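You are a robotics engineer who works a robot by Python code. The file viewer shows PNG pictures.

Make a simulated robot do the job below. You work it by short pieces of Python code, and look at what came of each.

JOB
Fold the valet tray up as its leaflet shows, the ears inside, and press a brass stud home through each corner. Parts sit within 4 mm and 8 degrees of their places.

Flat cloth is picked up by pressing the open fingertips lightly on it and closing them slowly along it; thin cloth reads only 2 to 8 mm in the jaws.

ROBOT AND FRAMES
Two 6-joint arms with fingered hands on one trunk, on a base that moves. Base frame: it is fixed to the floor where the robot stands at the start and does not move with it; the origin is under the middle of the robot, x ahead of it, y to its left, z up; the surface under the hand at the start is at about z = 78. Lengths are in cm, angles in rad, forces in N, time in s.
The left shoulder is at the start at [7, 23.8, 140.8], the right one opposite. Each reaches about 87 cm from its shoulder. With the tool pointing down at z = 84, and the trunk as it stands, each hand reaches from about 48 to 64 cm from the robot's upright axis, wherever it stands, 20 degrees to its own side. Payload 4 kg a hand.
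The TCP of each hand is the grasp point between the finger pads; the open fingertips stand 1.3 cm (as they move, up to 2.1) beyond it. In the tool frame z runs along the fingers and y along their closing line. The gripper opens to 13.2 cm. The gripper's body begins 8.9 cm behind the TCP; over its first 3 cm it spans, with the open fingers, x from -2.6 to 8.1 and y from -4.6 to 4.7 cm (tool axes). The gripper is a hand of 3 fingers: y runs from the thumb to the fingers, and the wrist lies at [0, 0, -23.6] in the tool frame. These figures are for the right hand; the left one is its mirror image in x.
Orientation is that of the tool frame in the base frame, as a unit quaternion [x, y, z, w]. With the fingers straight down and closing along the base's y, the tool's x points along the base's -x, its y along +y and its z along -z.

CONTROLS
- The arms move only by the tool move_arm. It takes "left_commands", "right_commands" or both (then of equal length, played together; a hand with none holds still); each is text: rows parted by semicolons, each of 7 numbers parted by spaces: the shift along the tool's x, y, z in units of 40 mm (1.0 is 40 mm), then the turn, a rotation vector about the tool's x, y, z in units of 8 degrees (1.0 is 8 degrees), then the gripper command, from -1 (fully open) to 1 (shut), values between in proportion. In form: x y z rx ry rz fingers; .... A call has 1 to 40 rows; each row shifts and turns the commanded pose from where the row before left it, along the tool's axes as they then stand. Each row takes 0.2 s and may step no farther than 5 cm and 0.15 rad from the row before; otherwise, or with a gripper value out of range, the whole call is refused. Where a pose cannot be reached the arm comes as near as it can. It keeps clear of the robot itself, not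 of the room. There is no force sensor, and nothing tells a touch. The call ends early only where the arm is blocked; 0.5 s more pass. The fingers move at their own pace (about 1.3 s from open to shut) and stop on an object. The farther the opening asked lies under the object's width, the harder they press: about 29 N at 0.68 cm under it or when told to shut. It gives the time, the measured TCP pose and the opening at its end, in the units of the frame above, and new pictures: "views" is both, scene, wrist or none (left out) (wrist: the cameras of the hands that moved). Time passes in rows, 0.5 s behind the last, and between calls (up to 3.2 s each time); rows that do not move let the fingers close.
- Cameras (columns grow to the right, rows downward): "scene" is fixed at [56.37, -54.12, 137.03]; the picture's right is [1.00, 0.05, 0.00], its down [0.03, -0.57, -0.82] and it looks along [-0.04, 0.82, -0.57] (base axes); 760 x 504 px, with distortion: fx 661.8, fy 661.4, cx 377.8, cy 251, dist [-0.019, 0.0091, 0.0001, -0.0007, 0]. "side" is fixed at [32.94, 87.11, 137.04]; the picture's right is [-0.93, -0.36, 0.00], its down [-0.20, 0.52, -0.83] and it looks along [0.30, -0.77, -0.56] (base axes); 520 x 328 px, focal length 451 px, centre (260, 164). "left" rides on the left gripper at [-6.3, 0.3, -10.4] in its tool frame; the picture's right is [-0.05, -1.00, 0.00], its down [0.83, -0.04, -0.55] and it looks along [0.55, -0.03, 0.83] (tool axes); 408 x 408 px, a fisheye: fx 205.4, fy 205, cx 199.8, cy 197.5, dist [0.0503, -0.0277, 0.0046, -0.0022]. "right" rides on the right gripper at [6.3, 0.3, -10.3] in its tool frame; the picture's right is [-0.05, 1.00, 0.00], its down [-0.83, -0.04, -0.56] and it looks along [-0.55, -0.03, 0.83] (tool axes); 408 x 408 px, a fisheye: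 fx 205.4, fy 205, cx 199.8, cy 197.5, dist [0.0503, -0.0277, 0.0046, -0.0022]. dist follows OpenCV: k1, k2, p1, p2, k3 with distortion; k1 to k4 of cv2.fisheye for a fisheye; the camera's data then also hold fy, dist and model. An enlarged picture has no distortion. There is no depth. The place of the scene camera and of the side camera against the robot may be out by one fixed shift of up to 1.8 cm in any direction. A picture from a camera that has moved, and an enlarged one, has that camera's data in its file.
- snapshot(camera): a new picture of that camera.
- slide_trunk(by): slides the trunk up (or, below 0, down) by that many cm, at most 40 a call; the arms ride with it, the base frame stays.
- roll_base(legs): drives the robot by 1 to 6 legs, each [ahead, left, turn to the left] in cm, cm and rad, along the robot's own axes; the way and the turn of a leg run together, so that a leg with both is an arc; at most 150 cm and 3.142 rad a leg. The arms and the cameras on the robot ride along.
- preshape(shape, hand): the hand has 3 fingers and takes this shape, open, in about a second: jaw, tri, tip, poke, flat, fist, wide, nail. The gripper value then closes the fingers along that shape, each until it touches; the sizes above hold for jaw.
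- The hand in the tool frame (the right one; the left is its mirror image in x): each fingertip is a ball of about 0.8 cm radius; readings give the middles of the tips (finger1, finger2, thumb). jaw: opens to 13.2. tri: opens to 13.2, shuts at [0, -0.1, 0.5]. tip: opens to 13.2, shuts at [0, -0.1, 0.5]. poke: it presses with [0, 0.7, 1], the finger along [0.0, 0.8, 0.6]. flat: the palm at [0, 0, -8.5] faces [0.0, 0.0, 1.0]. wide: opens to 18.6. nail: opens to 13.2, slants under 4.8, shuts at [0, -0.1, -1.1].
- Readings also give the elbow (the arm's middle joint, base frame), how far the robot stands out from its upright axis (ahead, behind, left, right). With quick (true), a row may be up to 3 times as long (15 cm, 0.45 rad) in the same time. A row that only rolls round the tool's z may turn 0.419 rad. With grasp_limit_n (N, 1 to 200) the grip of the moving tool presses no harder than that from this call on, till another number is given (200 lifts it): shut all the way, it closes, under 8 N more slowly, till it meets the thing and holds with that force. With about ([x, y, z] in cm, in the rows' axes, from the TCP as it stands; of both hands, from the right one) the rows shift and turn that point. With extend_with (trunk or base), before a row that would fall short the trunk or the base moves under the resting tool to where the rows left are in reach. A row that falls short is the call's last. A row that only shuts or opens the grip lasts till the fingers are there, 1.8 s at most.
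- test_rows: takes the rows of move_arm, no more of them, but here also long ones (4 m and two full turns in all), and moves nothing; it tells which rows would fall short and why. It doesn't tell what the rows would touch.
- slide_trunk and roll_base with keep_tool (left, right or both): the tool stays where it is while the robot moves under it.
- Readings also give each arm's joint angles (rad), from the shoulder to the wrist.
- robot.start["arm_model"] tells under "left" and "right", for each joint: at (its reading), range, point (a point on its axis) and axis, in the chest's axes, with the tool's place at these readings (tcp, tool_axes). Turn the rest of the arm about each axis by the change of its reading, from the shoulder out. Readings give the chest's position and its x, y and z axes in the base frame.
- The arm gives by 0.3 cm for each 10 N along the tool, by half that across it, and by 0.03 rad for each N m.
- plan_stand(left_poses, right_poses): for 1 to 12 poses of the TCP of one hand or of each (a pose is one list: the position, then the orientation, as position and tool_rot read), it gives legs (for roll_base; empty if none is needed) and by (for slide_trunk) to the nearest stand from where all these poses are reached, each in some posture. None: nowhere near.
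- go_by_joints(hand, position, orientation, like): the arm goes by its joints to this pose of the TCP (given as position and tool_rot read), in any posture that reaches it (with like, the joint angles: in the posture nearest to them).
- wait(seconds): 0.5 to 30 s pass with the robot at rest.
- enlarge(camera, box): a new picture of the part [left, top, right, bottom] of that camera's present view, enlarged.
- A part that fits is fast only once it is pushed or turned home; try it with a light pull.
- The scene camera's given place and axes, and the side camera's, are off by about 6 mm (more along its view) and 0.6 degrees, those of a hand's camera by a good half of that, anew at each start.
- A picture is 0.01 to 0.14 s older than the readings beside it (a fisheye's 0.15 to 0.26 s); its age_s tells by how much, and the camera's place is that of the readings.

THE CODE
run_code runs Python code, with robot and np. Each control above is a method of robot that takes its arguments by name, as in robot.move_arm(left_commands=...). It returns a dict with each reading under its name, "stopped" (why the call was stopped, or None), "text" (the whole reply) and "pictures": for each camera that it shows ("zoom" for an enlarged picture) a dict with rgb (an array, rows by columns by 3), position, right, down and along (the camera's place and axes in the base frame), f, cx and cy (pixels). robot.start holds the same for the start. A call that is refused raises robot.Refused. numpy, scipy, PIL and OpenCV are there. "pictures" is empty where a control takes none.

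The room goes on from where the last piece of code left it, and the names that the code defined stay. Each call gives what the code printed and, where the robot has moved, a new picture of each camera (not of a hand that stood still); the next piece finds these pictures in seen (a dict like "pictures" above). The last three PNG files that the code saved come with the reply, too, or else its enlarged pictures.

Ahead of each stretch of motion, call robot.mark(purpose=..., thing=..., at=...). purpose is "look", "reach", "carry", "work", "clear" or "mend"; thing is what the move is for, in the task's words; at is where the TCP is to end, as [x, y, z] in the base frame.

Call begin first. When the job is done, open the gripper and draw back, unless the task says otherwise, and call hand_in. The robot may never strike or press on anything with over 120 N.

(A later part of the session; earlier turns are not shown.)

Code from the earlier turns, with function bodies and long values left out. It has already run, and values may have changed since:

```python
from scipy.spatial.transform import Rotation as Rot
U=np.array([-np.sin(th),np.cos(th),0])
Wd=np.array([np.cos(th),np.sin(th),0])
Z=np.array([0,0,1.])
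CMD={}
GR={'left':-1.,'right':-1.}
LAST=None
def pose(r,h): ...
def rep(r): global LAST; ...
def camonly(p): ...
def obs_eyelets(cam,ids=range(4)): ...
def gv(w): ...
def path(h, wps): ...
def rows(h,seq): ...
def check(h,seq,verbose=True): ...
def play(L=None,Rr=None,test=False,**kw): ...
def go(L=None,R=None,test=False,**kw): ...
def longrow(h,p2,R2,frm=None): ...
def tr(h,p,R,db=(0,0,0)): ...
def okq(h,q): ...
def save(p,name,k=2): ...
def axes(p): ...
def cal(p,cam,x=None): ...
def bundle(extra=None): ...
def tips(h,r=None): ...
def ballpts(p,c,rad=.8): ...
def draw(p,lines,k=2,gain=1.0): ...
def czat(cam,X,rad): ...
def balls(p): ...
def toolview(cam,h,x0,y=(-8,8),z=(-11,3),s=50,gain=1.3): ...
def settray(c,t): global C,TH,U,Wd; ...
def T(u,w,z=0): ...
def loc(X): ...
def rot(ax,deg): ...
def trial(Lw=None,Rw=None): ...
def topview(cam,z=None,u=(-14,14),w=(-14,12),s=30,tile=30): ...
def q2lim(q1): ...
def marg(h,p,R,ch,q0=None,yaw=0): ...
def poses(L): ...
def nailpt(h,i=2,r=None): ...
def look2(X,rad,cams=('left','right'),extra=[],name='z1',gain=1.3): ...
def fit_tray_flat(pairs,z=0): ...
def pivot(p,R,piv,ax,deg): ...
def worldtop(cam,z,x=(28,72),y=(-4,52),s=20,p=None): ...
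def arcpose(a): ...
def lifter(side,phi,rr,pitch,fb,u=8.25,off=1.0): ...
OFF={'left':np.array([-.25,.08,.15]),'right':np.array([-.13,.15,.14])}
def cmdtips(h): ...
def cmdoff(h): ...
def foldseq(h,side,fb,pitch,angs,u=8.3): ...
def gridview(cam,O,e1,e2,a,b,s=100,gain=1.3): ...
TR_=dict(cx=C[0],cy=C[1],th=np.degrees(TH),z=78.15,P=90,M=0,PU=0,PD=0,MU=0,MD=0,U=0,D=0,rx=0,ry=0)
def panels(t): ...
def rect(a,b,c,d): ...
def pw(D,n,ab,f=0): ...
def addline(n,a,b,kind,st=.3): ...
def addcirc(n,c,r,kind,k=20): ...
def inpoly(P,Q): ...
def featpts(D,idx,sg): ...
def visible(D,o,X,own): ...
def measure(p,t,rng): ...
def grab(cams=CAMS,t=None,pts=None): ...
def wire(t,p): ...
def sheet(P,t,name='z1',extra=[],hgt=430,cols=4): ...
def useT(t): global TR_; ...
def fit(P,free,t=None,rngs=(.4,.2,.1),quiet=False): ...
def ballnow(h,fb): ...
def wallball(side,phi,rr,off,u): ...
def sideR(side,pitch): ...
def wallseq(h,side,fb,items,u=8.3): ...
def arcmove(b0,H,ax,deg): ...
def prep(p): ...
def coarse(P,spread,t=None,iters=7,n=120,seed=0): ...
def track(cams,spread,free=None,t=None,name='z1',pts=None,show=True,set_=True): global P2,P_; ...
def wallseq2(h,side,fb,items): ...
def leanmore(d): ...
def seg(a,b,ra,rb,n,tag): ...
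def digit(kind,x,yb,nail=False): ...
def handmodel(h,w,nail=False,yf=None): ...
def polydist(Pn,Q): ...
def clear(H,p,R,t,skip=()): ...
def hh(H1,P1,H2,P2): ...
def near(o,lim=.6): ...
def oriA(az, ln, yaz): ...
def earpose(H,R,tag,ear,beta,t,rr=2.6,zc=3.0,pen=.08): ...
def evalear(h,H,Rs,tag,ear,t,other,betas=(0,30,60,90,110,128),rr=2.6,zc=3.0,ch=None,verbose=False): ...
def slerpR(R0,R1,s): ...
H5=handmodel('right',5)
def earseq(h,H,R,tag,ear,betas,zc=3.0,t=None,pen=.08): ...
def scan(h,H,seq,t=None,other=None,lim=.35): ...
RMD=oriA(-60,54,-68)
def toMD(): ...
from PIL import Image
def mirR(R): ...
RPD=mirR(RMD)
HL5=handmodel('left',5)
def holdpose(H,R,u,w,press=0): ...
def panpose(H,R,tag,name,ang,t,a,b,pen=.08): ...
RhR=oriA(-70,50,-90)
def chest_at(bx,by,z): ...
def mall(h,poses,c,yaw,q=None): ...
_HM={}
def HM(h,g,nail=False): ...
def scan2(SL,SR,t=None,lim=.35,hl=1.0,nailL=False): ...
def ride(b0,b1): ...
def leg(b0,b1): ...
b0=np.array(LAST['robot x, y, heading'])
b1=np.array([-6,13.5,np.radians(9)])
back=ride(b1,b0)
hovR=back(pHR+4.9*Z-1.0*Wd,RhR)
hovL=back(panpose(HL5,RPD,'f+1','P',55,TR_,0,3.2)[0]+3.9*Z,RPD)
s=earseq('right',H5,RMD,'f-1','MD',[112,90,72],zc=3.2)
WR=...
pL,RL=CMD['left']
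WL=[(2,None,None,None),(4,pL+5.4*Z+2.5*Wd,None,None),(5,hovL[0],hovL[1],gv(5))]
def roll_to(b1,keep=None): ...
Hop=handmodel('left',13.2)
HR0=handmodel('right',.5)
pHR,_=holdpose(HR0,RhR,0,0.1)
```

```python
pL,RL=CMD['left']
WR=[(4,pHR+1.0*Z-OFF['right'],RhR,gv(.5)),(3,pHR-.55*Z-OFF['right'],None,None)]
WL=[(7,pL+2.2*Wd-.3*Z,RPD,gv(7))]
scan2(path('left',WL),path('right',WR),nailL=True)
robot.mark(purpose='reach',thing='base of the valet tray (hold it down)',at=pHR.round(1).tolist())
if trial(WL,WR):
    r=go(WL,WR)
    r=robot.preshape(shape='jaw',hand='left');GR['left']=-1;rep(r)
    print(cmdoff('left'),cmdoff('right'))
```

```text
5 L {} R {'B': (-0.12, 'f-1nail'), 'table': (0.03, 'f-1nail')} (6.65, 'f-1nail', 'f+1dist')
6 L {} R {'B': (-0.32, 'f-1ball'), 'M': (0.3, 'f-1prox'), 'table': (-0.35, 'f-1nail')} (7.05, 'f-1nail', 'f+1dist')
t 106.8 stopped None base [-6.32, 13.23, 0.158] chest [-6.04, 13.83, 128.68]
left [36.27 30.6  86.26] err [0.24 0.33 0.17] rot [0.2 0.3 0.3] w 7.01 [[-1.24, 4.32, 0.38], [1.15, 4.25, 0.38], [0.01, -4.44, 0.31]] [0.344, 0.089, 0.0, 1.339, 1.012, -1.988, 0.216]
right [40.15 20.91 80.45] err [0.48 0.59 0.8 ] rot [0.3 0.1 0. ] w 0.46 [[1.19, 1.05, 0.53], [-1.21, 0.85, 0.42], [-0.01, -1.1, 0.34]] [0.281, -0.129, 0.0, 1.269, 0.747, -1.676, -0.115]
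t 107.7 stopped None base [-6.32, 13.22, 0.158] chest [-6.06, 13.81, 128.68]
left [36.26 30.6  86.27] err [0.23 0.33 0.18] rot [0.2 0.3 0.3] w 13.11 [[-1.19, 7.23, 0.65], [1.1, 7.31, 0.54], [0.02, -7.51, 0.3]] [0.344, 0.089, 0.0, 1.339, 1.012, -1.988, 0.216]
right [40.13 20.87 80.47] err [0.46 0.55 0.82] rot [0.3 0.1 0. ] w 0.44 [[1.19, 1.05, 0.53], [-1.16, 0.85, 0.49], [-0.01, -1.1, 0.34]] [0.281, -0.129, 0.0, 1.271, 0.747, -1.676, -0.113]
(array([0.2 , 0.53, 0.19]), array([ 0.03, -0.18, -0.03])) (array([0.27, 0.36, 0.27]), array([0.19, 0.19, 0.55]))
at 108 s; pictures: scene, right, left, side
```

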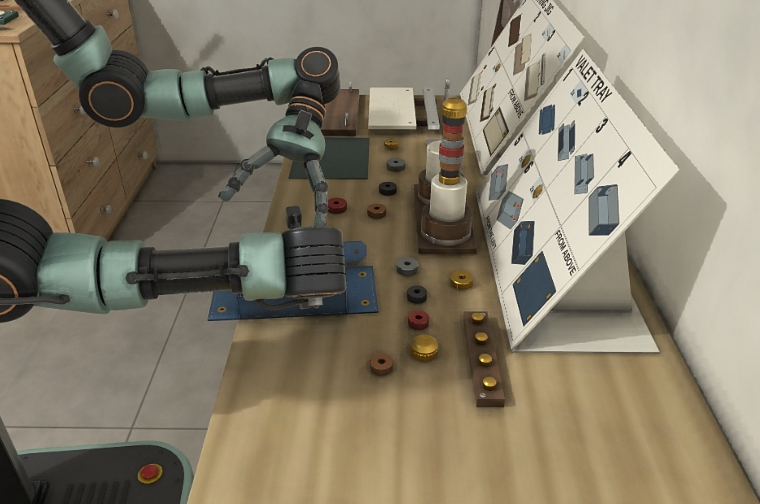

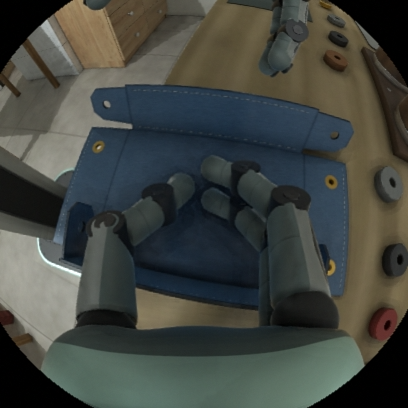

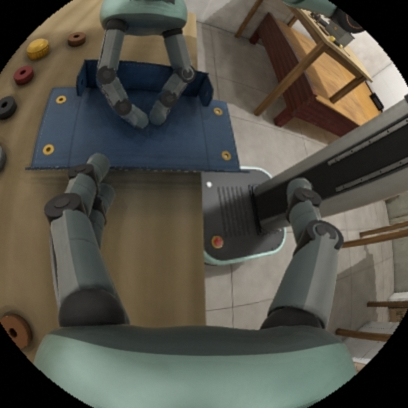

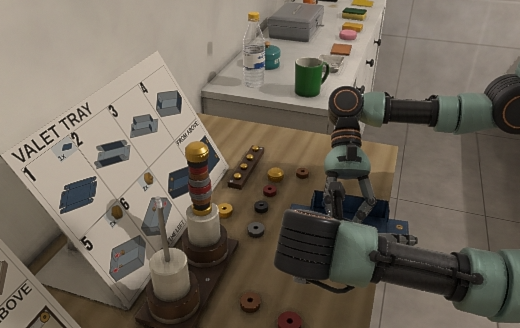

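```python
OFF['left']=np.array([.22,.4,.18])
def pseq(h,H,R,tag,name,angs,a,b,g,t=None):
    return [(panpose(H,R,tag,name,x,t or TR_,a,b)[0]-OFF[h],R,g) for x in angs]
s=pseq('left',HL5,RPD,'f+1','P',[52,64,75,85,92,95,95],0,3.2,gv(5))
WL=[(4,s[0][0]+1.5*Z+.6*Wd,RPD,gv(5)),(2,s[0][0],None,None)]
S=path('left',WL)+s[1:]
scan2(S[:7],None)
robot.mark(purpose='work',thing='left long side of the valet tray',at=s[-1][0].round(1).tolist())
r=play(S,None)
t0=dict(TR_);t0['P']=93
t=track(('side','left','right'),dict(cx=.15,cy=.15,th=.8,M=2,P=5),['cx','cy','th','P','M','PU','PD','U','D'],t0,show=False)
print(cmdoff('left'),cmdoff('right'))
r=play(pseq('left',HL5,RPD,'f+1','P',[86,76,66],0,3.2,gv(5)),None)
t0=dict(TR_);t0['P']=82
t=track(('side','left','right'),dict(cx=.1,cy=.1,th=.5,M=2,P=9),['cx','cy','th','P','M','PU','PD','U','D'],t0)
```

```text
0 L {} R {'B': (-0.32, 'f-1ball'), 'M': (0.3, 'f-1prox'), 'table': (-0.35, 'f-1nail')} (5.82, 'f-1nail', 'f+1mid')
4 L {'P': (0.05, 'f-1ball')} R {} (4.14, 'f-1nail', 'f+1nail')
5 L {'P': (-0.54, 'f-1dist')} R {} (3.56, 'f-1nail', 'f+1nail')
6 L {'P': (0.01, 'f+1nail')} R {} (3.39, 'f-1nail', 'f+1nail')
t 110.6 stopped None base [-6.32, 13.23, 0.158] chest [-6.18, 13.8, 128.69]
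left [36.78 26.91 83.64] err [0.06 0.46 0.21] rot [0.4 0.2 0.4] w 5.18 [[-1.19, 3.35, 0.41], [1.2, 3.86, 0.62], [-0.03, -3.44, 0.38]] [0.344, -0.002, 0.0, 1.262, 0.902, -1.923, 0.164]
right [40.03 20.77 80.3 ] err [0.36 0.45 0.65] rot [0.3 0.1 0. ] w 0.46 [[1.19, 1.05, 0.53], [-1.2, 1.02, 0.48], [-0.01, -1.1, 0.34]] [0.281, -0.127, 0.0, 1.271, 0.747, -1.677, -0.113]
{'cx': 40.48, 'cy': 20.75, 'th': 97.5, 'P': 95.29, 'M': 84.95, 'PU': 1.82, 'PD': 0.52, 'U': 0.31, 'D': 0.45} {'M': 64, 'U': 362, 'D': 260, 'P': 103, 'PU': 63, 'MU': 88, 'PD': 62, 'MD': 98} med res mm 0.14 {'left': [0.08, -0.02, -0.02], 'right': [0.08, -0.02, 0.18], 'side': [0.0, -0.01, 0.01]}
(array([0.21, 0.49, 0.19]), array([-0.15, -0.01,  0.01])) (array([0.25, 0.35, 0.28]), array([0.12, 0.1 , 0.37]))
t 112.4 stopped None base [-6.32, 13.23, 0.158] chest [-6.19, 13.8, 128.69]
left [36.89 28.01 82.84] err [0.32 0.38 0.14] rot [0.3 0.2 0.3] w 4.96 [[-1.19, 3.35, 0.41], [1.25, 3.36, 0.45], [-0.03, -3.44, 0.38]] [0.351, 0.024, 0.0, 1.227, 0.918, -1.913, 0.134]
right [39.99 20.78 80.27] err [0.32 0.46 0.62] rot [0.3 0.  0.1] w 0.52 [[1.19, 1.05, 0.53], [-1.2, 1.07, 0.46], [-0.01, -1.1, 0.34]] [0.281, -0.127, 0.0, 1.271, 0.749, -1.677, -0.113]
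{'cx': 40.49, 'cy': 20.69, 'th': 97.55, 'P': 69.88, 'M': 85.19, 'PU': 0.91, 'PD': -0.02, 'U': 0.07, 'D': 0.41} {'M': 66, 'U': 404, 'D': 288, 'MU': 92, 'MD': 110, 'P': 60, 'PU': 38, 'PD': 54} med res mm 0.14 {'left': [0.12, -0.04, -0.02], 'right': [0.07, 0.09, 0.11], 'side': [-0.01, -0.04, -0.04]}
at 112 s; pictures: scene, left, side, z1.png
```

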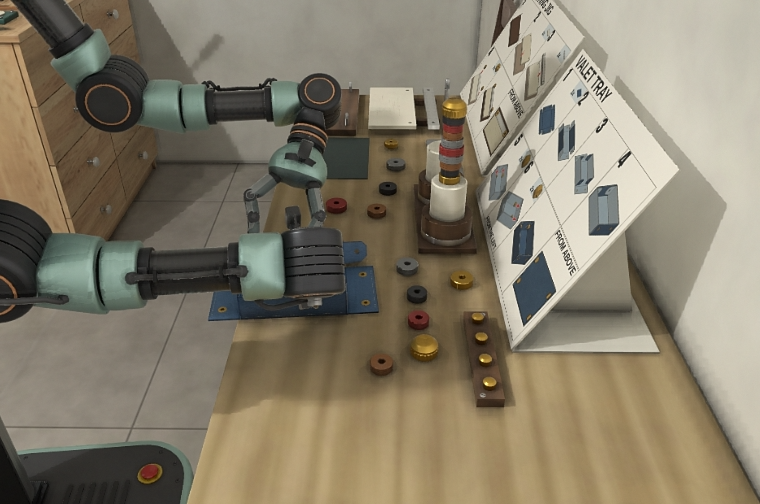

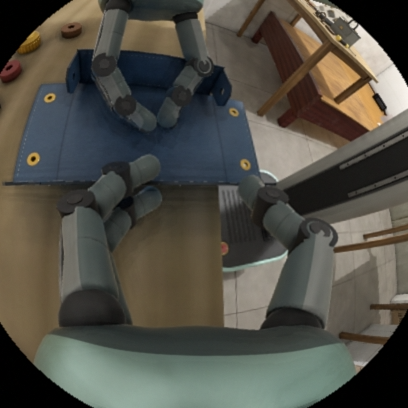

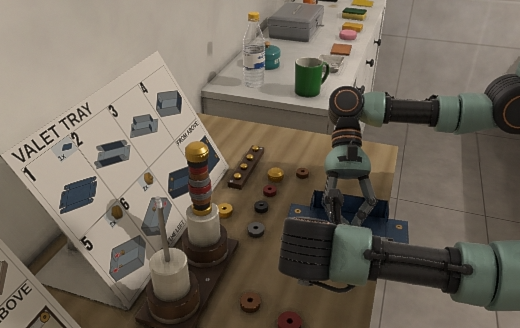

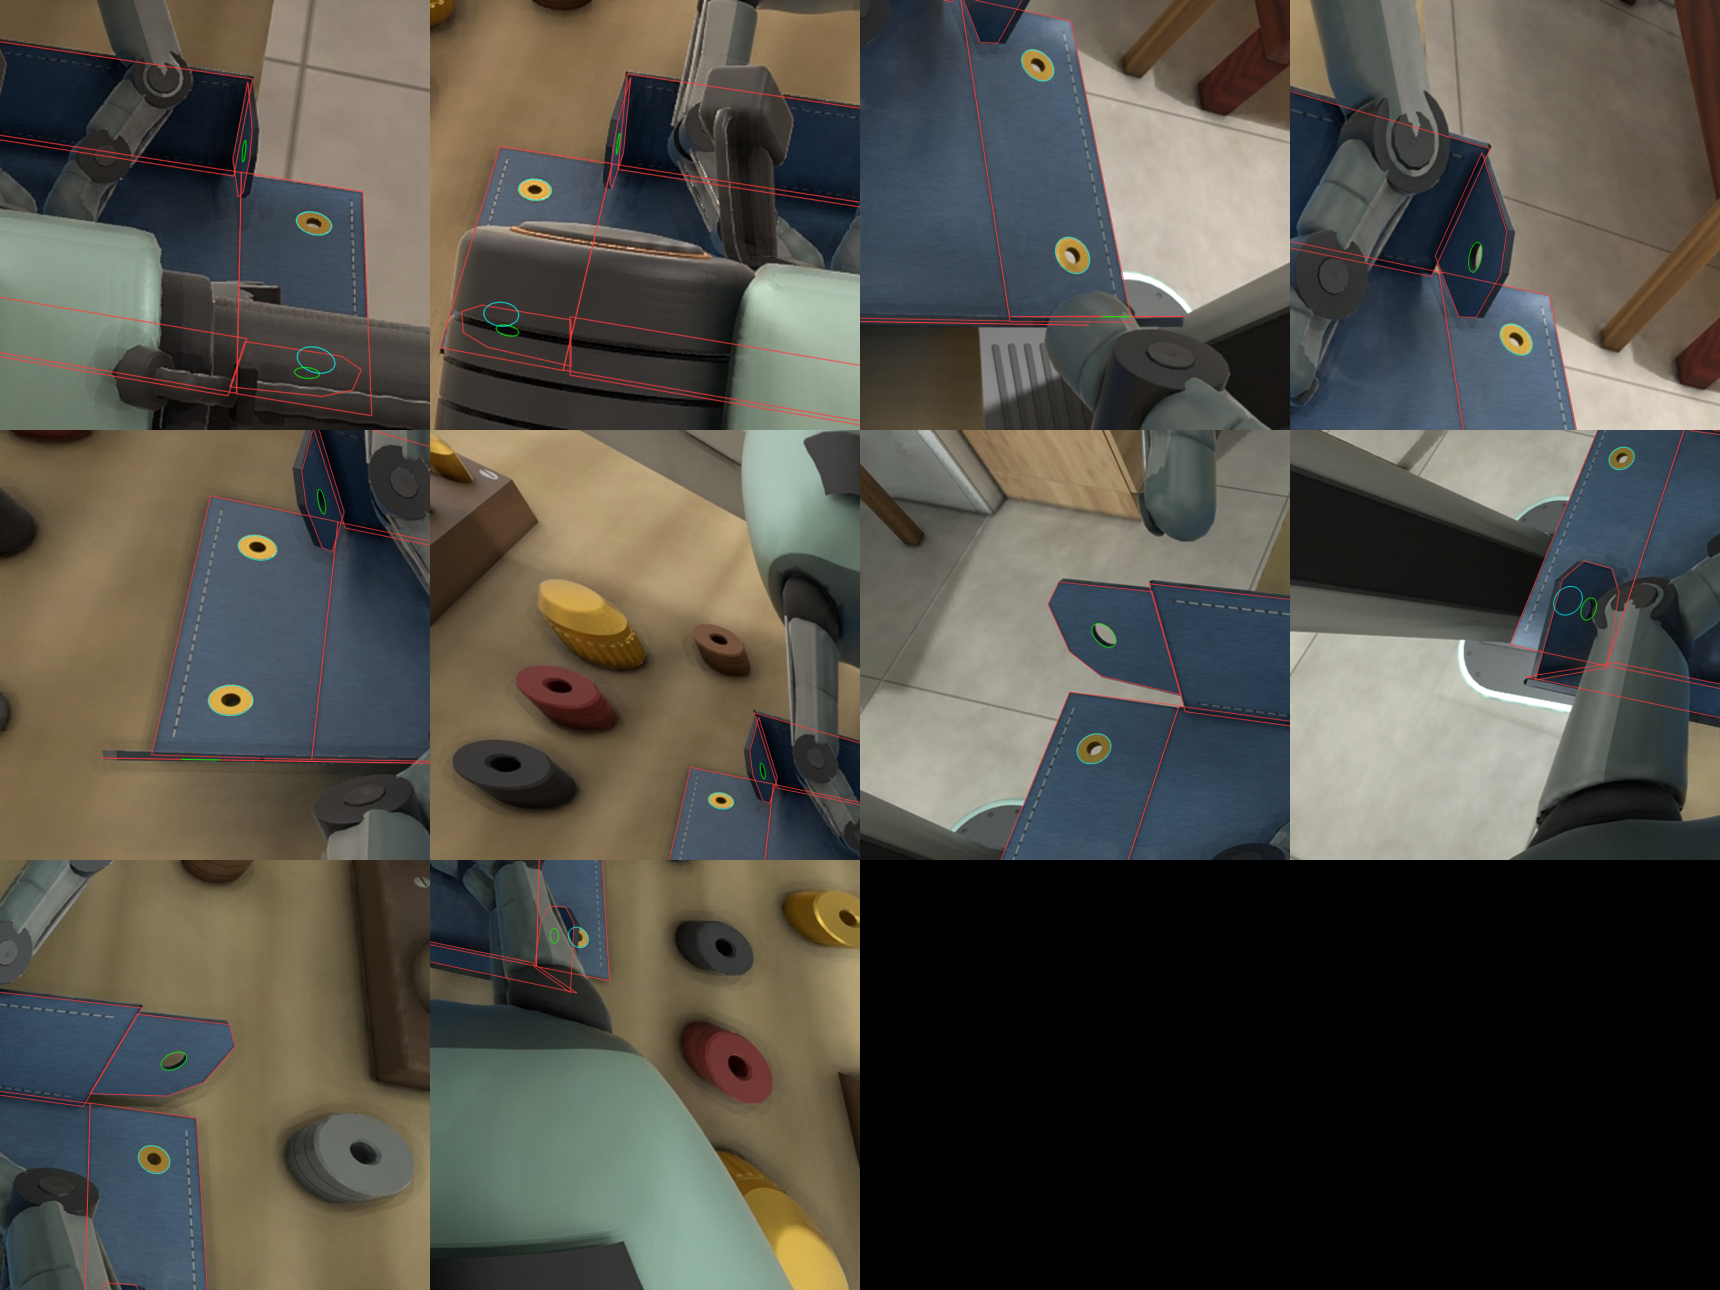

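```python
S=[(panpose(HL5,RPD,'f+1','P',x,TR_,0,rr)[0]-OFF['left'],RPD,gv(5)) for x,rr in((80,3.2),(95,3.2),(108,3.15),(119,3.1),(127,3.05),(131,3.0))]
for (p,R,g),x in zip(S,(80,95,108,119,127,131)):
    tt=dict(TR_);tt['P']=x
    print(x,near(clear(HL5,p+OFF['left'],R,tt),.6),near(clear(HR0,*pose(LAST,'right'),tt),1).get('P'),hh(HL5,(p+OFF['left'],R),HR0,pose(LAST,'right')))
robot.mark(purpose='work',thing='left long side of the valet tray',at=S[-1][0].round(1).tolist())
r=play(S,None)
t0=dict(TR_);t0['P']=130
t=track(('scene','side','left','right'),dict(cx=.15,cy=.15,th=.8,M=2,P=5),['cx','cy','th','P','M','PU','PD','U','D'],t0)
print(cmdoff('left'),cmdoff('right'))
```

```text
80 {'P': (-0.08, 'f+1nail')} None (2.66, 'f-1nail', 'f+1ball')
95 {'P': (-0.08, 'f+1nail')} None (2.24, 'f-1nail', 'f+1ball')
108 {'P': (-0.08, 'f+1nail')} None (1.75, 'f-1nail', 'f+1ball')
119 {'P': (-0.08, 'f+1nail')} None (1.22, 'f-1nail', 'f+1ball')
127 {'P': (-0.08, 'f+1nail')} (0.76, 'f+1ball') (0.8, 'f-1nail', 'f+1ball')
131 {'P': (-0.08, 'f+1nail')} (0.48, 'f+1ball') (0.59, 'f-1nail', 'f+1ball')
t 114.1 stopped None base [-6.32, 13.23, 0.158] chest [-6.2, 13.81, 128.69]
left [37.26 24.99 83.34] err [0.26 0.68 0.24] rot [0.4 0.2 0.5] w 4.91 [[-1.19, 3.35, 0.41], [1.19, 3.19, 0.5], [-0.03, -3.44, 0.38]] [0.346, -0.047, 0.0, 1.248, 0.859, -1.902, 0.164]
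right [40.04 20.74 80.32] err [0.37 0.42 0.67] rot [ 0.2 -0.   0. ] w 0.39 [[1.19, 1.05, 0.53], [-1.22, 1.04, 0.48], [-0.01, -1.1, 0.34]] [0.281, -0.127, 0.0, 1.272, 0.747, -1.677, -0.113]
{'cx': 40.48, 'cy': 20.75, 'th': 97.62, 'P': 126.02, 'M': 84.6, 'PU': 1.88, 'PD': 0.94, 'U': 0.22, 'D': 0.65} {'M': 117, 'U': 363, 'PD': 101, 'D': 368, 'P': 58, 'PU': 5, 'MU': 85, 'MD': 70} med res mm 0.12 {'left': [0.04, -0.02, -0.04], 'right': [0.08, 0.0, 0.13], 'scene': [-0.01, 0.03, 0.03], 'side': [0.01, -0.02, 0.0]}
(array([0.17, 0.49, 0.16]), array([0.09, 0.2 , 0.08])) (array([0.24, 0.35, 0.29]), array([0.14, 0.07, 0.39]))
at 114 s; pictures: scene, left, side, z1.png
```

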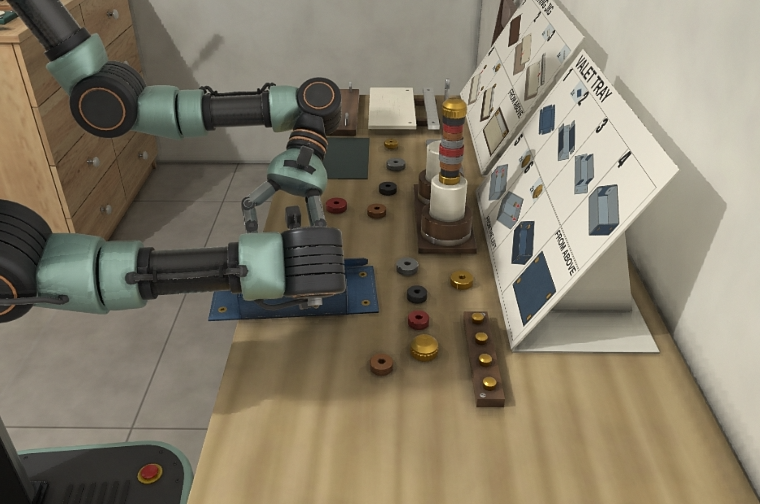

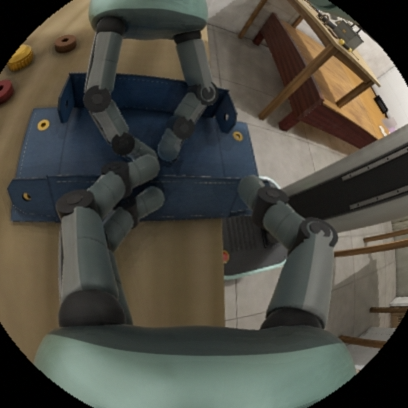

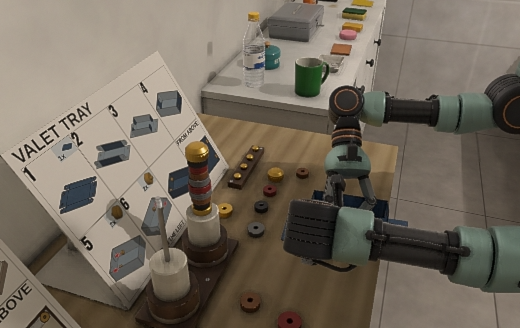

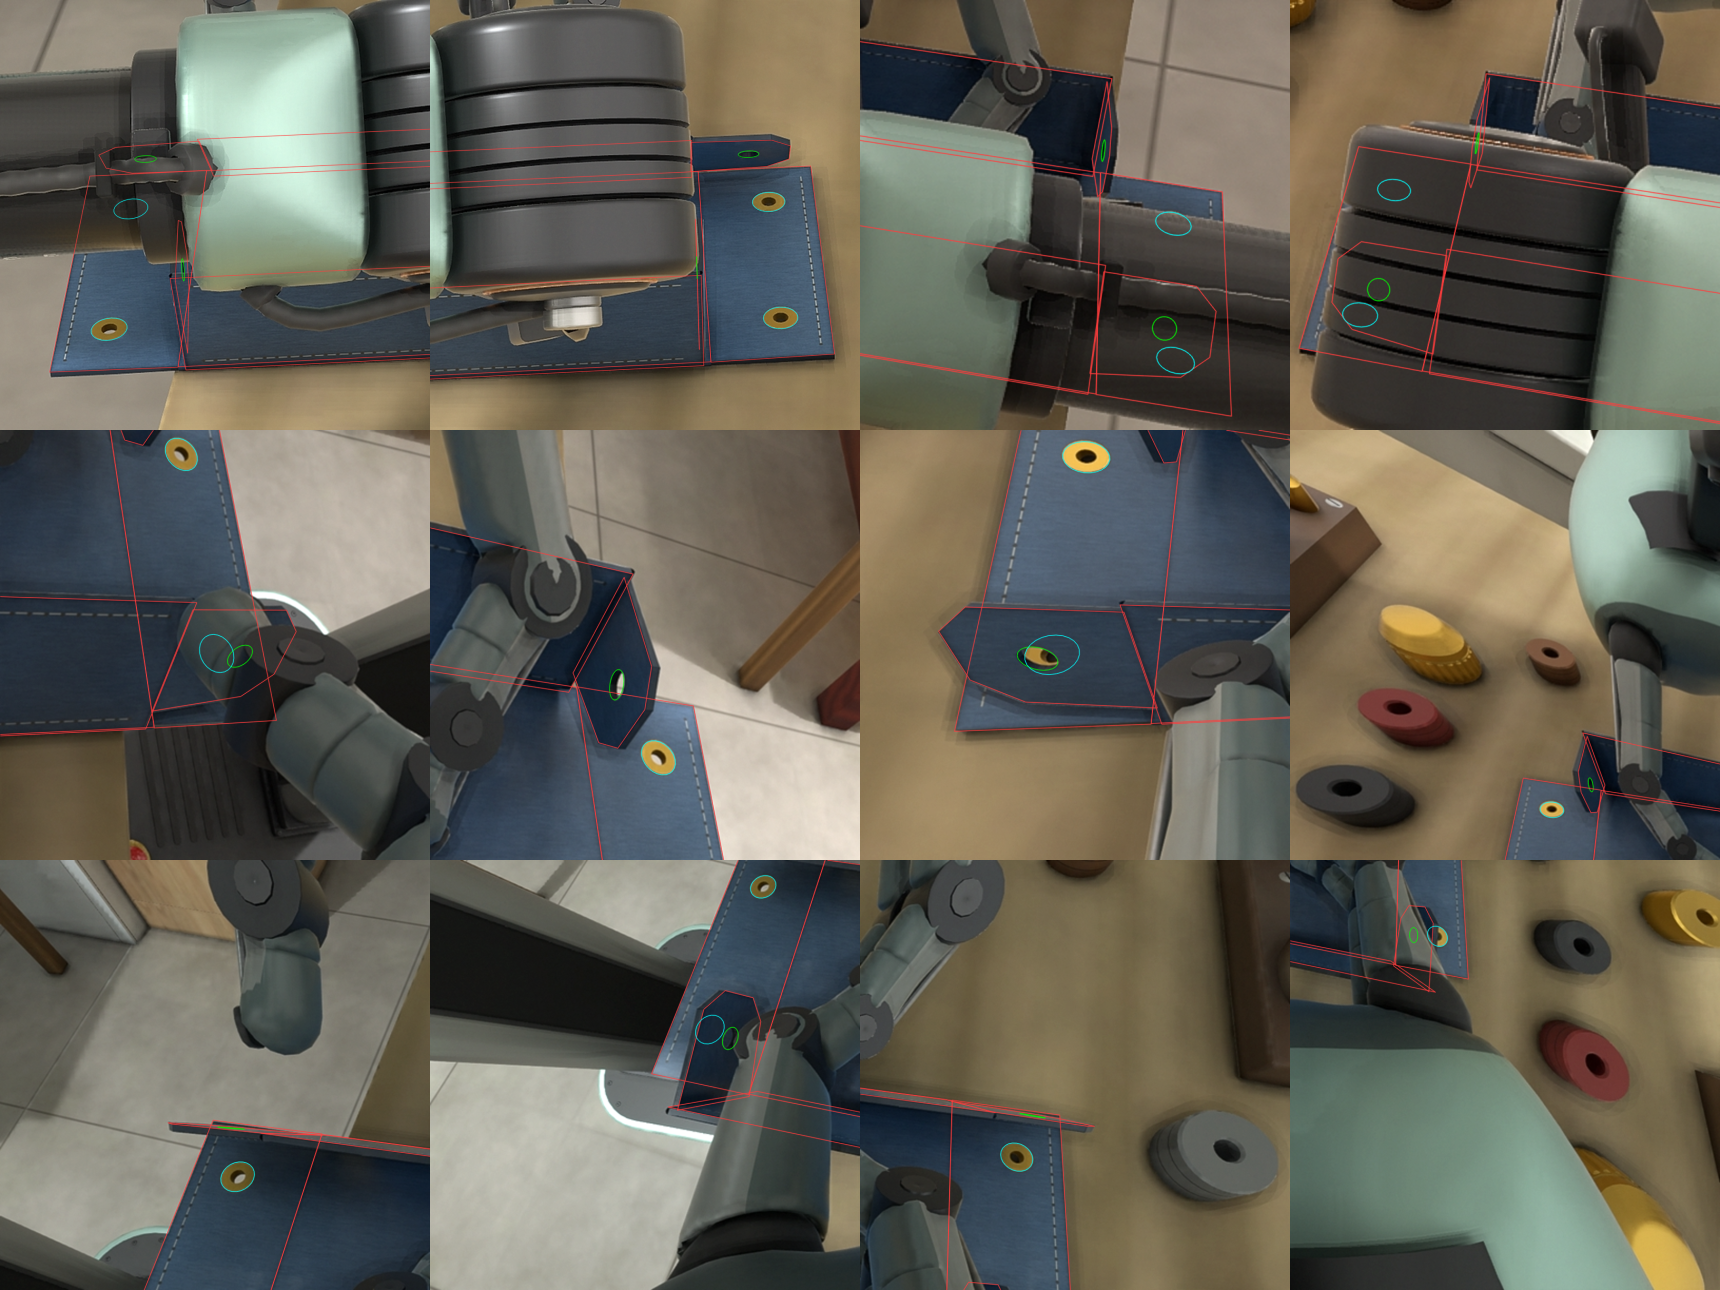

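```python
S=[(panpose(HL5,RPD,'f+1','P',x,TR_,0,rr)[0]-OFF['left'],RPD,gv(5)) for x,rr in((135,2.95),(138,2.92))]
print(hh(HL5,(S[-1][0]+OFF['left']+.25*Wd,RPD),HR0,pose(LAST,'right')))
r=play(S,None)
t0=dict(TR_);t0['P']=132
t=track(('scene','left','right'),dict(cx=.1,cy=.1,th=.5,P=3),['cx','cy','th','P','M','PU','PD','U','D'],t0,show=False)
print(cmdoff('left'),cmdoff('right'))
```

```text
(0.46, 'f-1nail', 'f+1ball')
t 115.0 stopped None base [-6.32, 13.23, 0.158] chest [-6.23, 13.81, 128.69]
left [37.18 24.6  83.17] err [0.15 0.5  0.26] rot [0.4 0.  0.5] w 4.94 [[-1.19, 3.35, 0.41], [1.16, 3.19, 0.47], [-0.03, -3.44, 0.38]] [0.346, -0.052, 0.0, 1.243, 0.853, -1.897, 0.159]
right [40.03 20.73 80.32] err [0.36 0.41 0.67] rot [ 0.2 -0.   0. ] w 0.39 [[1.19, 1.05, 0.53], [-1.17, 1.13, 0.5], [-0.01, -1.1, 0.34]] [0.281, -0.127, 0.0, 1.272, 0.747, -1.677, -0.113]
{'cx': 40.5, 'cy': 20.75, 'th': 97.65, 'P': 131.74, 'M': 84.71, 'PU': 0.14, 'PD': 0.84, 'U': 0.2, 'D': 0.31} {'M': 78, 'U': 335, 'PD': 86, 'D': 359, 'P': 58, 'PU': 9, 'MU': 91, 'MD': 66} med res mm 0.12 {'left': [0.11, -0.09, 0.03], 'right': [0.09, 0.01, 0.13], 'scene': [0.01, 0.03, 0.03]}
(array([0.21, 0.46, 0.14]), array([-0.05,  0.05,  0.12])) (array([0.25, 0.36, 0.28]), array([0.11, 0.05, 0.4 ]))
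at 115 s; pictures: scene, side, 999_zoom.png, 1000_zoom.png, 1001_zoom.png
```

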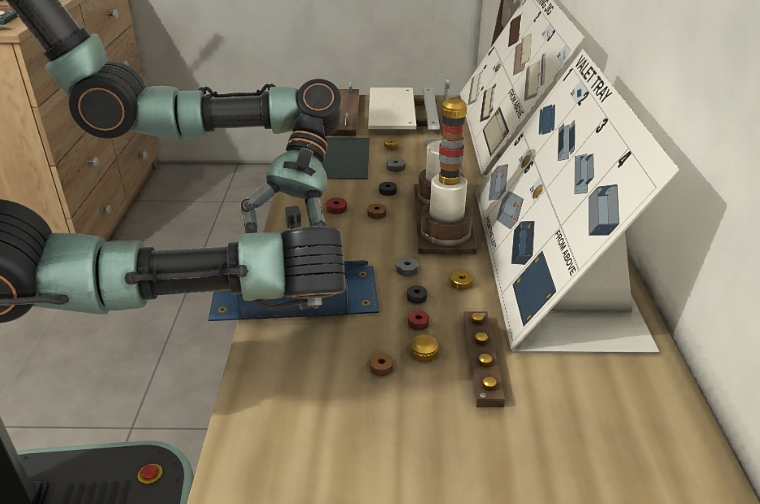

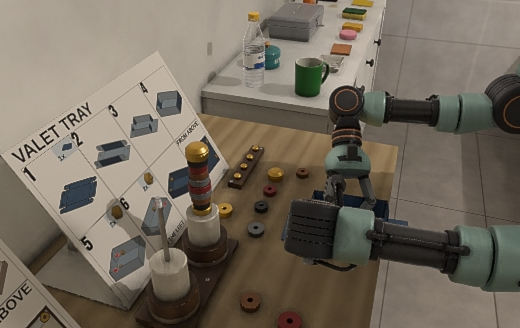

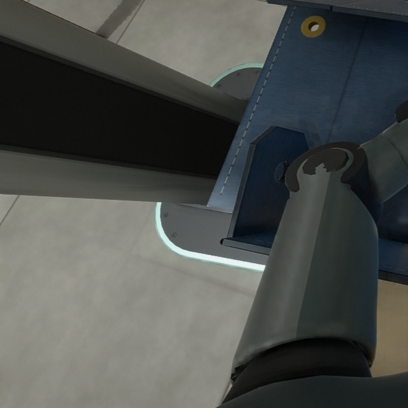

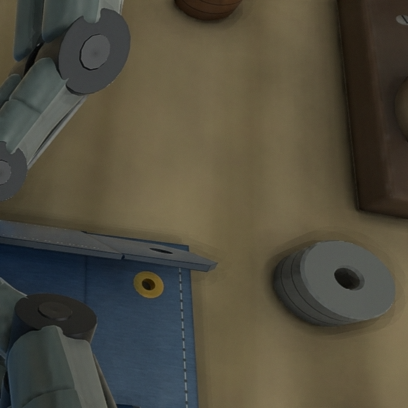

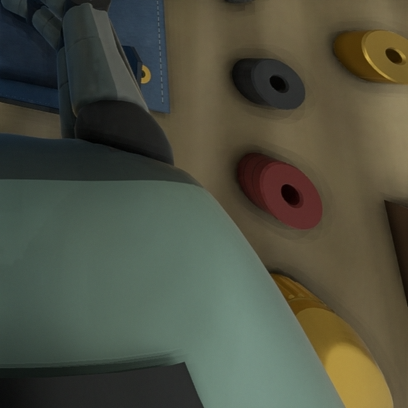

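```python
t1=dict(TR_);t1['P']=91
S=[(panpose(HL5,RPD,'f+1','P',x,TR_,0,rr)[0]-OFF['left'],RPD,gv(5)) for x,rr in((122,3.05),(104,3.2),(86,3.3),(72,3.3))]
e0=earseq('left',HL5,RPD,'f+1','PD',[-16],zc=3.2,t=t1)[0][0]
pa=S[-1][0]
S+=[(pa+(e0-pa)*s+(.4*Wd+.3*Z)*np.sin(np.pi*s),RPD,gv(5)) for s in(.12,.35,.62,.86,1)]
scan2(S[3:],None,t1,lim=.3)
robot.mark(purpose='reach',thing='far left ear of the valet tray',at=e0.round(1).tolist())
r=play(S,None)
t=track(('scene','side','left','right'),dict(cx=.1,cy=.1,th=.5,P=3),['cx','cy','th','P','M','PU','PD','MU','MD','U','D'],t1)
print(cmdoff('left'),cmdoff('right'))
```

```text
0 L {'P': (-0.18, 'f-1ball')} R {'B': (-0.32, 'f-1ball'), 'table': (-0.35, 'f-1nail')} (3.24, 'f-1nail', 'f+1ball')
1 L {'P': (-0.12, 'f-1nail')} R {} (3.44, 'f-1nail', 'f+1dist')
2 L {'P': (0.01, 'f-1nail')} R {} (3.91, 'f-1nail', 'f+1mid')
3 L {'P': (0.04, 'f-1nail')} R {} (5.14, 'f-1nail', 'f+1mid')
4 L {'PD': (0.18, 'f-1nail')} R {} (5.69, 'Tnail', 'f+1mid')
5 L {'PD': (0.15, 'f-1nail')} R {} (5.57, 'Tnail', 'f+1mid')
t 117.9 stopped None base [-6.32, 13.23, 0.158] chest [-6.13, 13.64, 128.66]
left [46.58 29.17 83.52] err [0.31 0.67 0.15] rot [0.2 0.1 0.4] w 4.98 [[-1.28, 3.26, 0.62], [1.2, 3.44, 0.63], [-0.03, -3.44, 0.38]] [0.831, 0.009, 0.0, 0.457, 0.845, -1.724, -0.096]
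right [40.05 20.75 80.3 ] err [0.38 0.43 0.65] rot [ 0.2 -0.1  0.2] w 0.45 [[1.19, 1.05, 0.53], [-1.17, 1.13, 0.5], [-0.01, -1.1, 0.34]] [0.279, -0.127, 0.0, 1.274, 0.747, -1.677, -0.113]
{'cx': 40.51, 'cy': 20.78, 'th': 97.59, 'P': 78.07, 'M': 84.44, 'PU': 1.7, 'PD': 0.58, 'MU': 86.72, 'MD': 87.3, 'U': 0.66, 'D': 1.24} {'M': 130, 'U': 383, 'PD': 104, 'D': 428, 'P': 53, 'PU': 69, 'MU': 82, 'MD': 6} med res mm 0.12 {'left': [0.05, -0.03, 0.03], 'right': [0.13, -0.01, 0.06], 'scene': [-0.01, 0.01, 0.04], 'side': [0.02, -0.03, 0.02]}
(array([0.23, 0.61, 0.12]), array([0.08, 0.07, 0.03])) (array([0.25, 0.36, 0.28]), array([0.13, 0.07, 0.38]))
at 118 s; pictures: scene, left, side, z1.png
```

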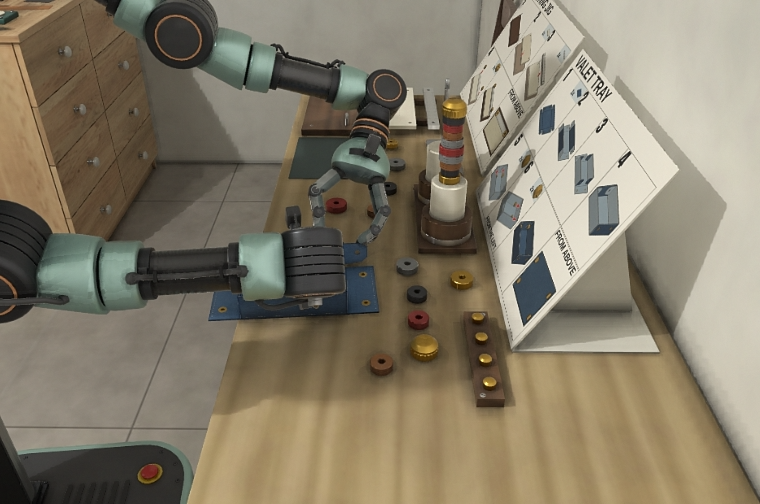

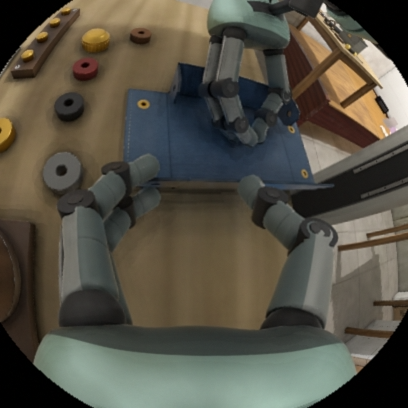

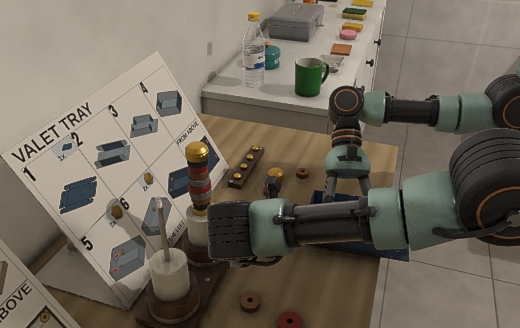

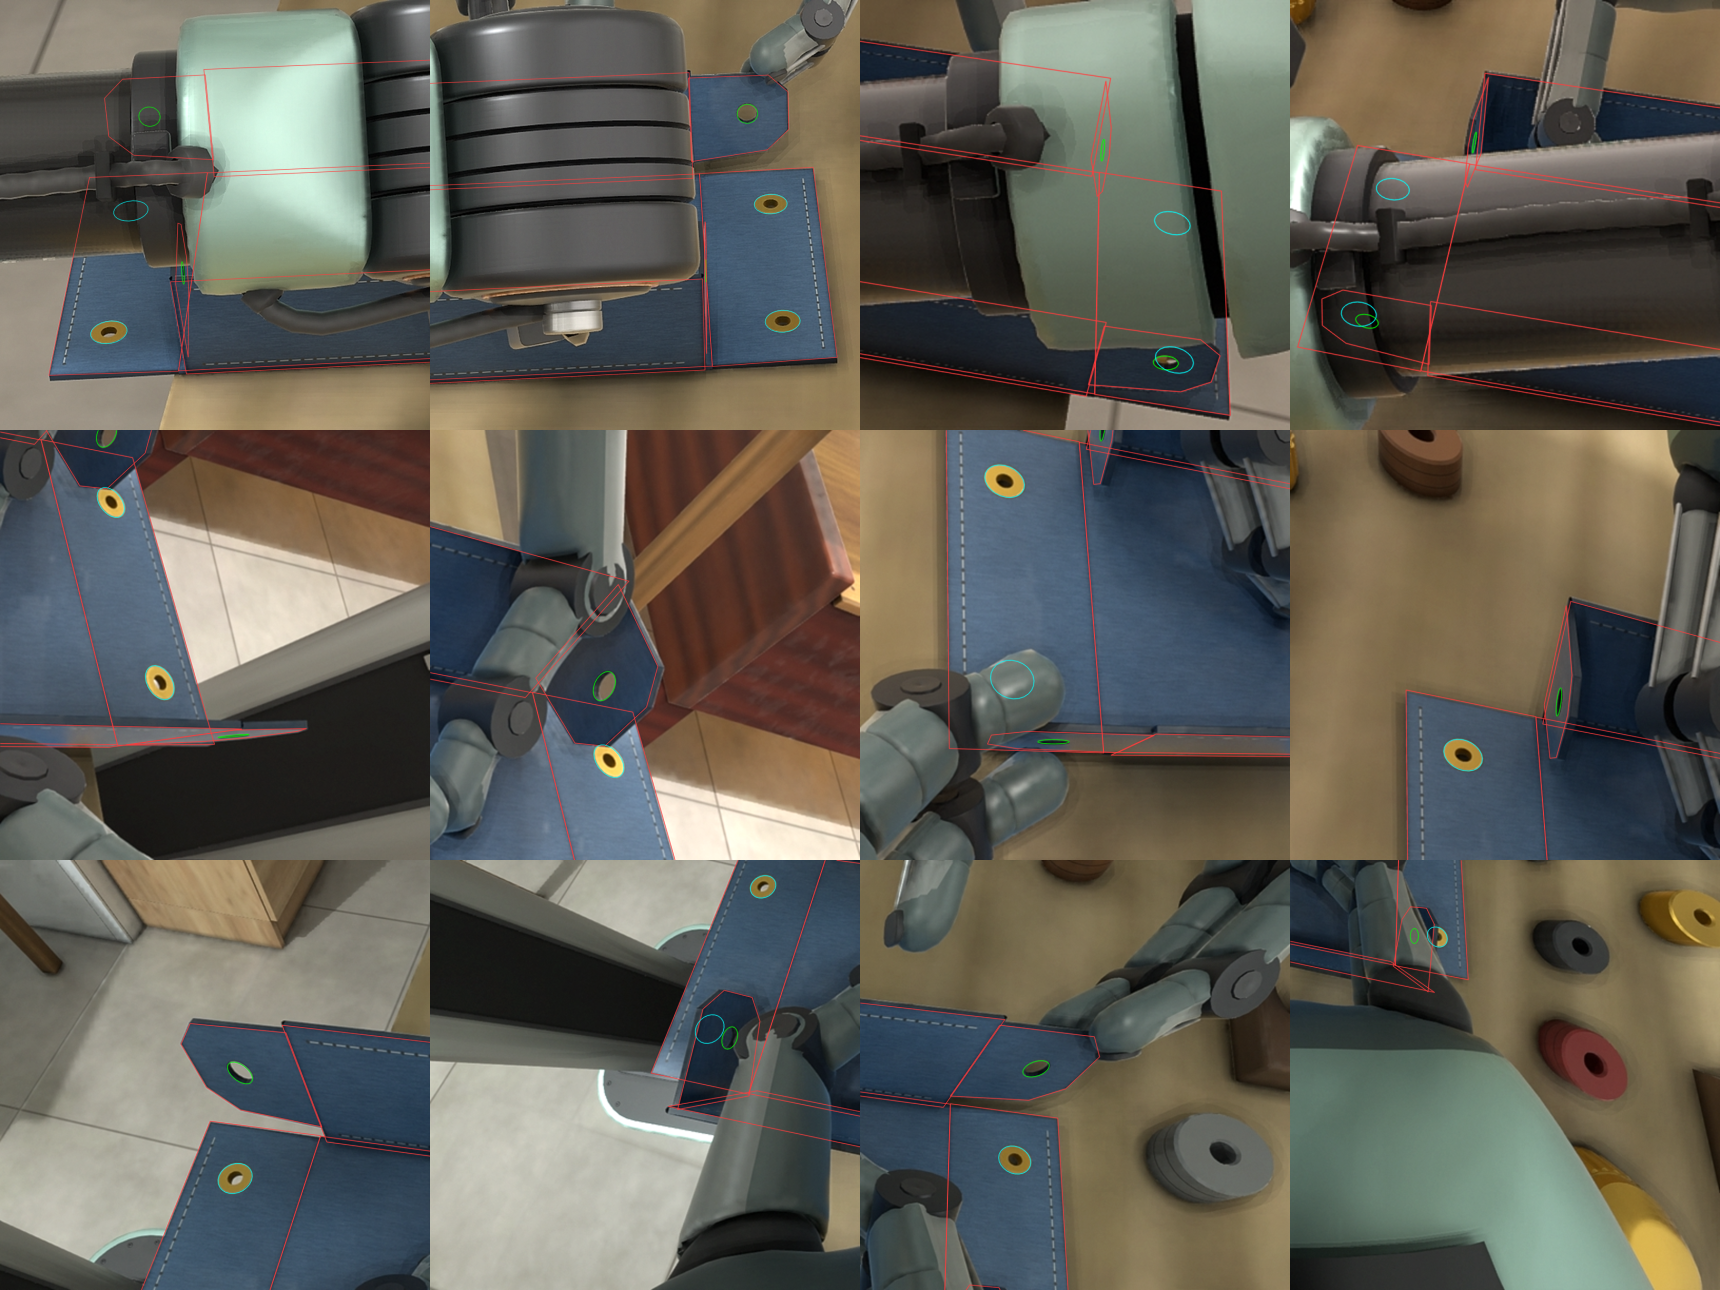

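```python
print(near(clear(HL5,*pose(LAST,'left'),TR_),1),loc(tips('left')))
look2(tips('left')[0]-.8*Z,3,cams=('left','right','scene'))
```

```text
{'PD': (0.18, 'f+1nail')} [[-10.19   5.75   4.87]
 [-10.     7.33   2.95]
 [ -3.77   7.7    6.12]]
at 118 s; pictures: none, as the robot has not moved
```

View z1.png

```text
The path z1.png is not an absolute path, it should start with `/`. Maybe you meant /z1.png?
```

```python
im=Image.open('z1.png');im.resize((im.width*2//3,im.height*2//3)).save('z2.png')
```

```text
at 118 s; pictures: z2.png
```

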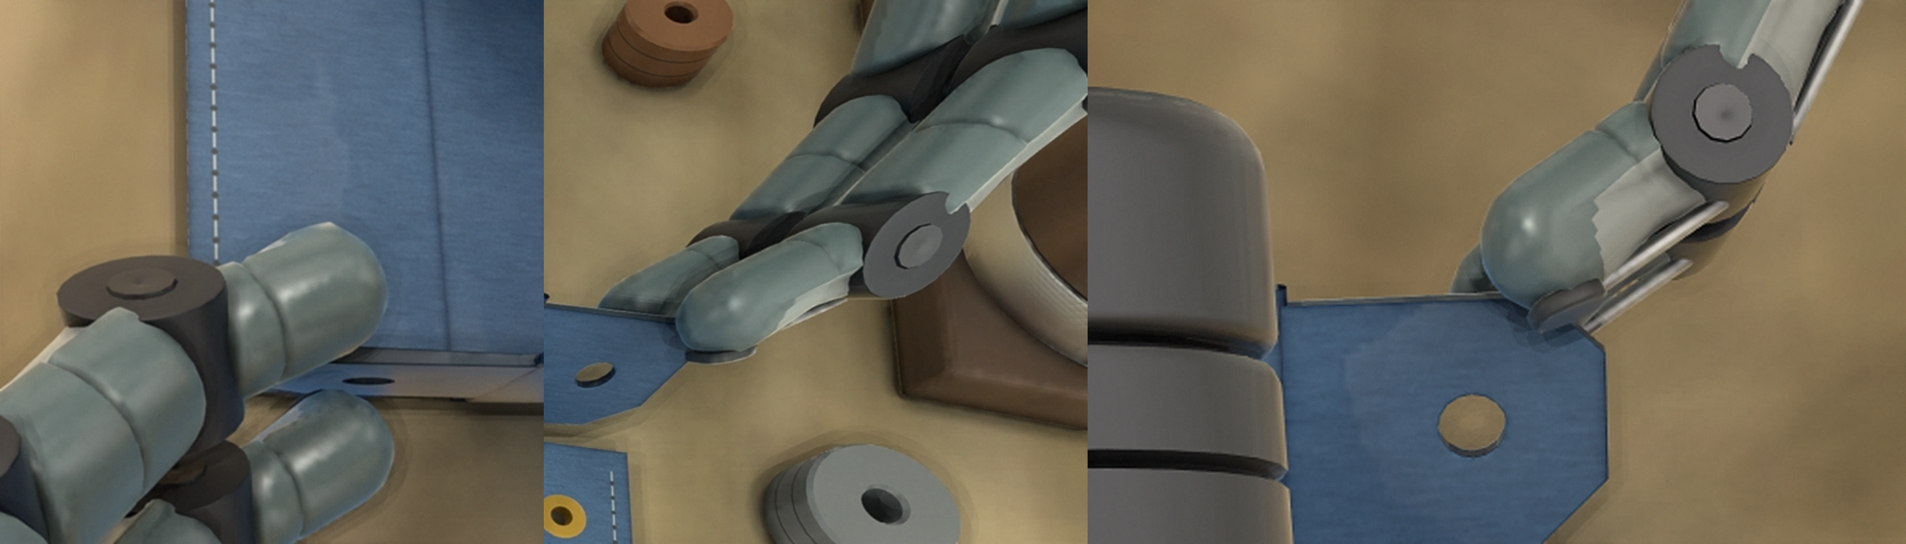

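```python
def scan3(SL,SR,ts=None,lim=.3,hl=.8,skip=()):
    # ts: tray state per row; returns least clearance of the moving hands
    worst=9;n=max(len(SL or []),len(SR or []))
    for i in range(n):
        t=TR_ if ts is None else (ts if isinstance(ts,dict) else ts[min(i,len(ts)-1)]);P={};H={};c={}
        for h,S in(('left',SL),('right',SR)):
            if S: a=S[min(i,len(S)-1)];P[h]=(a[0]+OFF[h],a[1]);H[h]=HM(h,a[2]);cc=clear(H[h],*P[h],t,skip);c[h[0]]=near(cc,lim);worst=min(worst,min(v[0] for v in cc.values()))
            else: P[h]=pose(LAST,h);H[h]=HM(h,GR[h])
        o=hh(H['left'],P['left'],H['right'],P['right']);worst=min(worst,o[0])
        if any(c.values()) or o[0]<hl: print(i,c,o)
    return worst
def st(**kw): t=dict(TR_);t.update(kw);return t
OFF['left']=np.array([.22,.48,.16])
def PP(x,rr,u=-2.5): return panpose(HL5,RPD,'f+1','P',x,TR_,u,rr)[0]-OFF['left']
pa=CMD['left'][0]
S1=path('left',[(2,pa+.6*Wd+.5*Z+1.2*U,None,None),(4,PP(66,3.85),None,None)])
arc=((78,3.7),(92,3.5),(106,3.3),(119,3.15),(129,3.0),(135,2.95),(138,2.92))
S2=[(PP(*a),RPD,gv(5)) for a in arc]
print(scan3(S1,None),scan3(S2,None,[st(P=min(a[0],132)) for a in arc],skip=[('P','f+1')]))
rel=((124,3.15),(108,3.4),(93,3.62))
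S3=[(PP(*a),RPD,gv(5)) for a in rel];pa=S3[-1][0]
S3+=[(pa+.9*Wd+.45*Z,RPD,gv(5)),(pa+2.0*Wd+.7*Z-.8*U,RPD,gv(5))]
print(scan3(S3,None,[st(P=a) for a in(124,108,93,92,92)],lim=.6,skip=[('P','f+1')]))
```

```text
0 {'l': {'PD': (0.26, 'f+1nail')}} (5.79, 'Tnail', 'f+1mid')
4 {'l': {'P': (0.28, 'f-1nail')}} (4.4, 'f-1nail', 'f+1mid')
5 {'l': {'P': (0.06, 'f-1nail')}} (3.69, 'f-1nail', 'f+1mid')
4 {'l': {}} (0.51, 'f-1nail', 'f+1mid')
5 {'l': {}} (0.22, 'f-1nail', 'f+1mid')
6 {'l': {}} (0.08, 'f-1nail', 'f+1mid')
0.06 0.08
2 {'l': {'P': (0.58, 'f-1ball')}} (2.5, 'f-1nail', 'f+1mid')
0.58
at 118 s; pictures: none, as the robot has not moved
```

```python
def PP(x,rr,u=0): return panpose(HL5,RPD,'f+1','P',x,TR_,u,rr)[0]-OFF['left']
pa=CMD['left'][0]
S1=path('left',[(2,pa+.7*Wd+.6*Z+1.4*U,None,None),(4,PP(69,3.95),None,None)])
arc=((80,3.72),(93,3.5),(106,3.3),(119,3.15),(129,3.0),(135,2.95),(138,2.92))
S2=[(PP(*a),RPD,gv(5)) for a in arc]
w1=scan3(S1,None);w2=scan3(S2,None,[st(P=min(a[0],132)) for a in arc],skip=[('P','f+1')]);print(w1,w2)
if min(w1,w2)>.12:
    robot.mark(purpose='mend',thing='left long side of the valet tray',at=S2[-1][0].round(1).tolist())
    r=play(S1+S2,None)
    t=track(('scene','left','right'),dict(cx=.1,cy=.1,th=.5,P=3),['cx','cy','th','P','M','PU','PD','U','D'],st(P=132))
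```

```text
5 {'l': {'P': (0.27, 'f-1nail')}} (3.56, 'f-1nail', 'f+1ball')
4 {'l': {}} (0.74, 'f-1nail', 'f+1ball')
5 {'l': {}} (0.46, 'f-1nail', 'f+1ball')
6 {'l': {}} (0.33, 'f-1nail', 'f+1ball')
0.27 0.33
t 120.8 stopped None base [-6.32, 13.23, 0.158] chest [-6.01, 13.67, 128.79]
left [37.28 24.67 83.29] err [0.22 0.62 0.36] rot [0.4 0.2 0.3] w 4.96 [[-1.28, 3.26, 0.62], [1.2, 3.15, 0.47], [-0.03, -3.44, 0.38]] [0.344, -0.052, 0.0, 1.248, 0.853, -1.899, 0.161]
right [40.05 20.74 80.31] err [0.38 0.42 0.66] rot [ 0.2 -0.1  0.2] w 0.44 [[1.19, 1.05, 0.53], [-1.17, 1.13, 0.5], [-0.01, -1.1, 0.34]] [0.281, -0.127, 0.0, 1.272, 0.747, -1.677, -0.113]
{'cx': 40.52, 'cy': 20.74, 'th': 97.6, 'P': 129.77, 'M': 84.87, 'PU': 1.02, 'PD': 0.62, 'U': 0.4, 'D': 1.08} {'M': 84, 'U': 337, 'PD': 86, 'D': 355, 'P': 59, 'PU': 12, 'MU': 85, 'MD': 65} med res mm 0.13 {'left': [0.06, -0.03, -0.02], 'right': [0.1, 0.0, 0.09], 'scene': [-0.01, 0.02, 0.01]}
at 121 s; pictures: scene, left, side, z1.png
```

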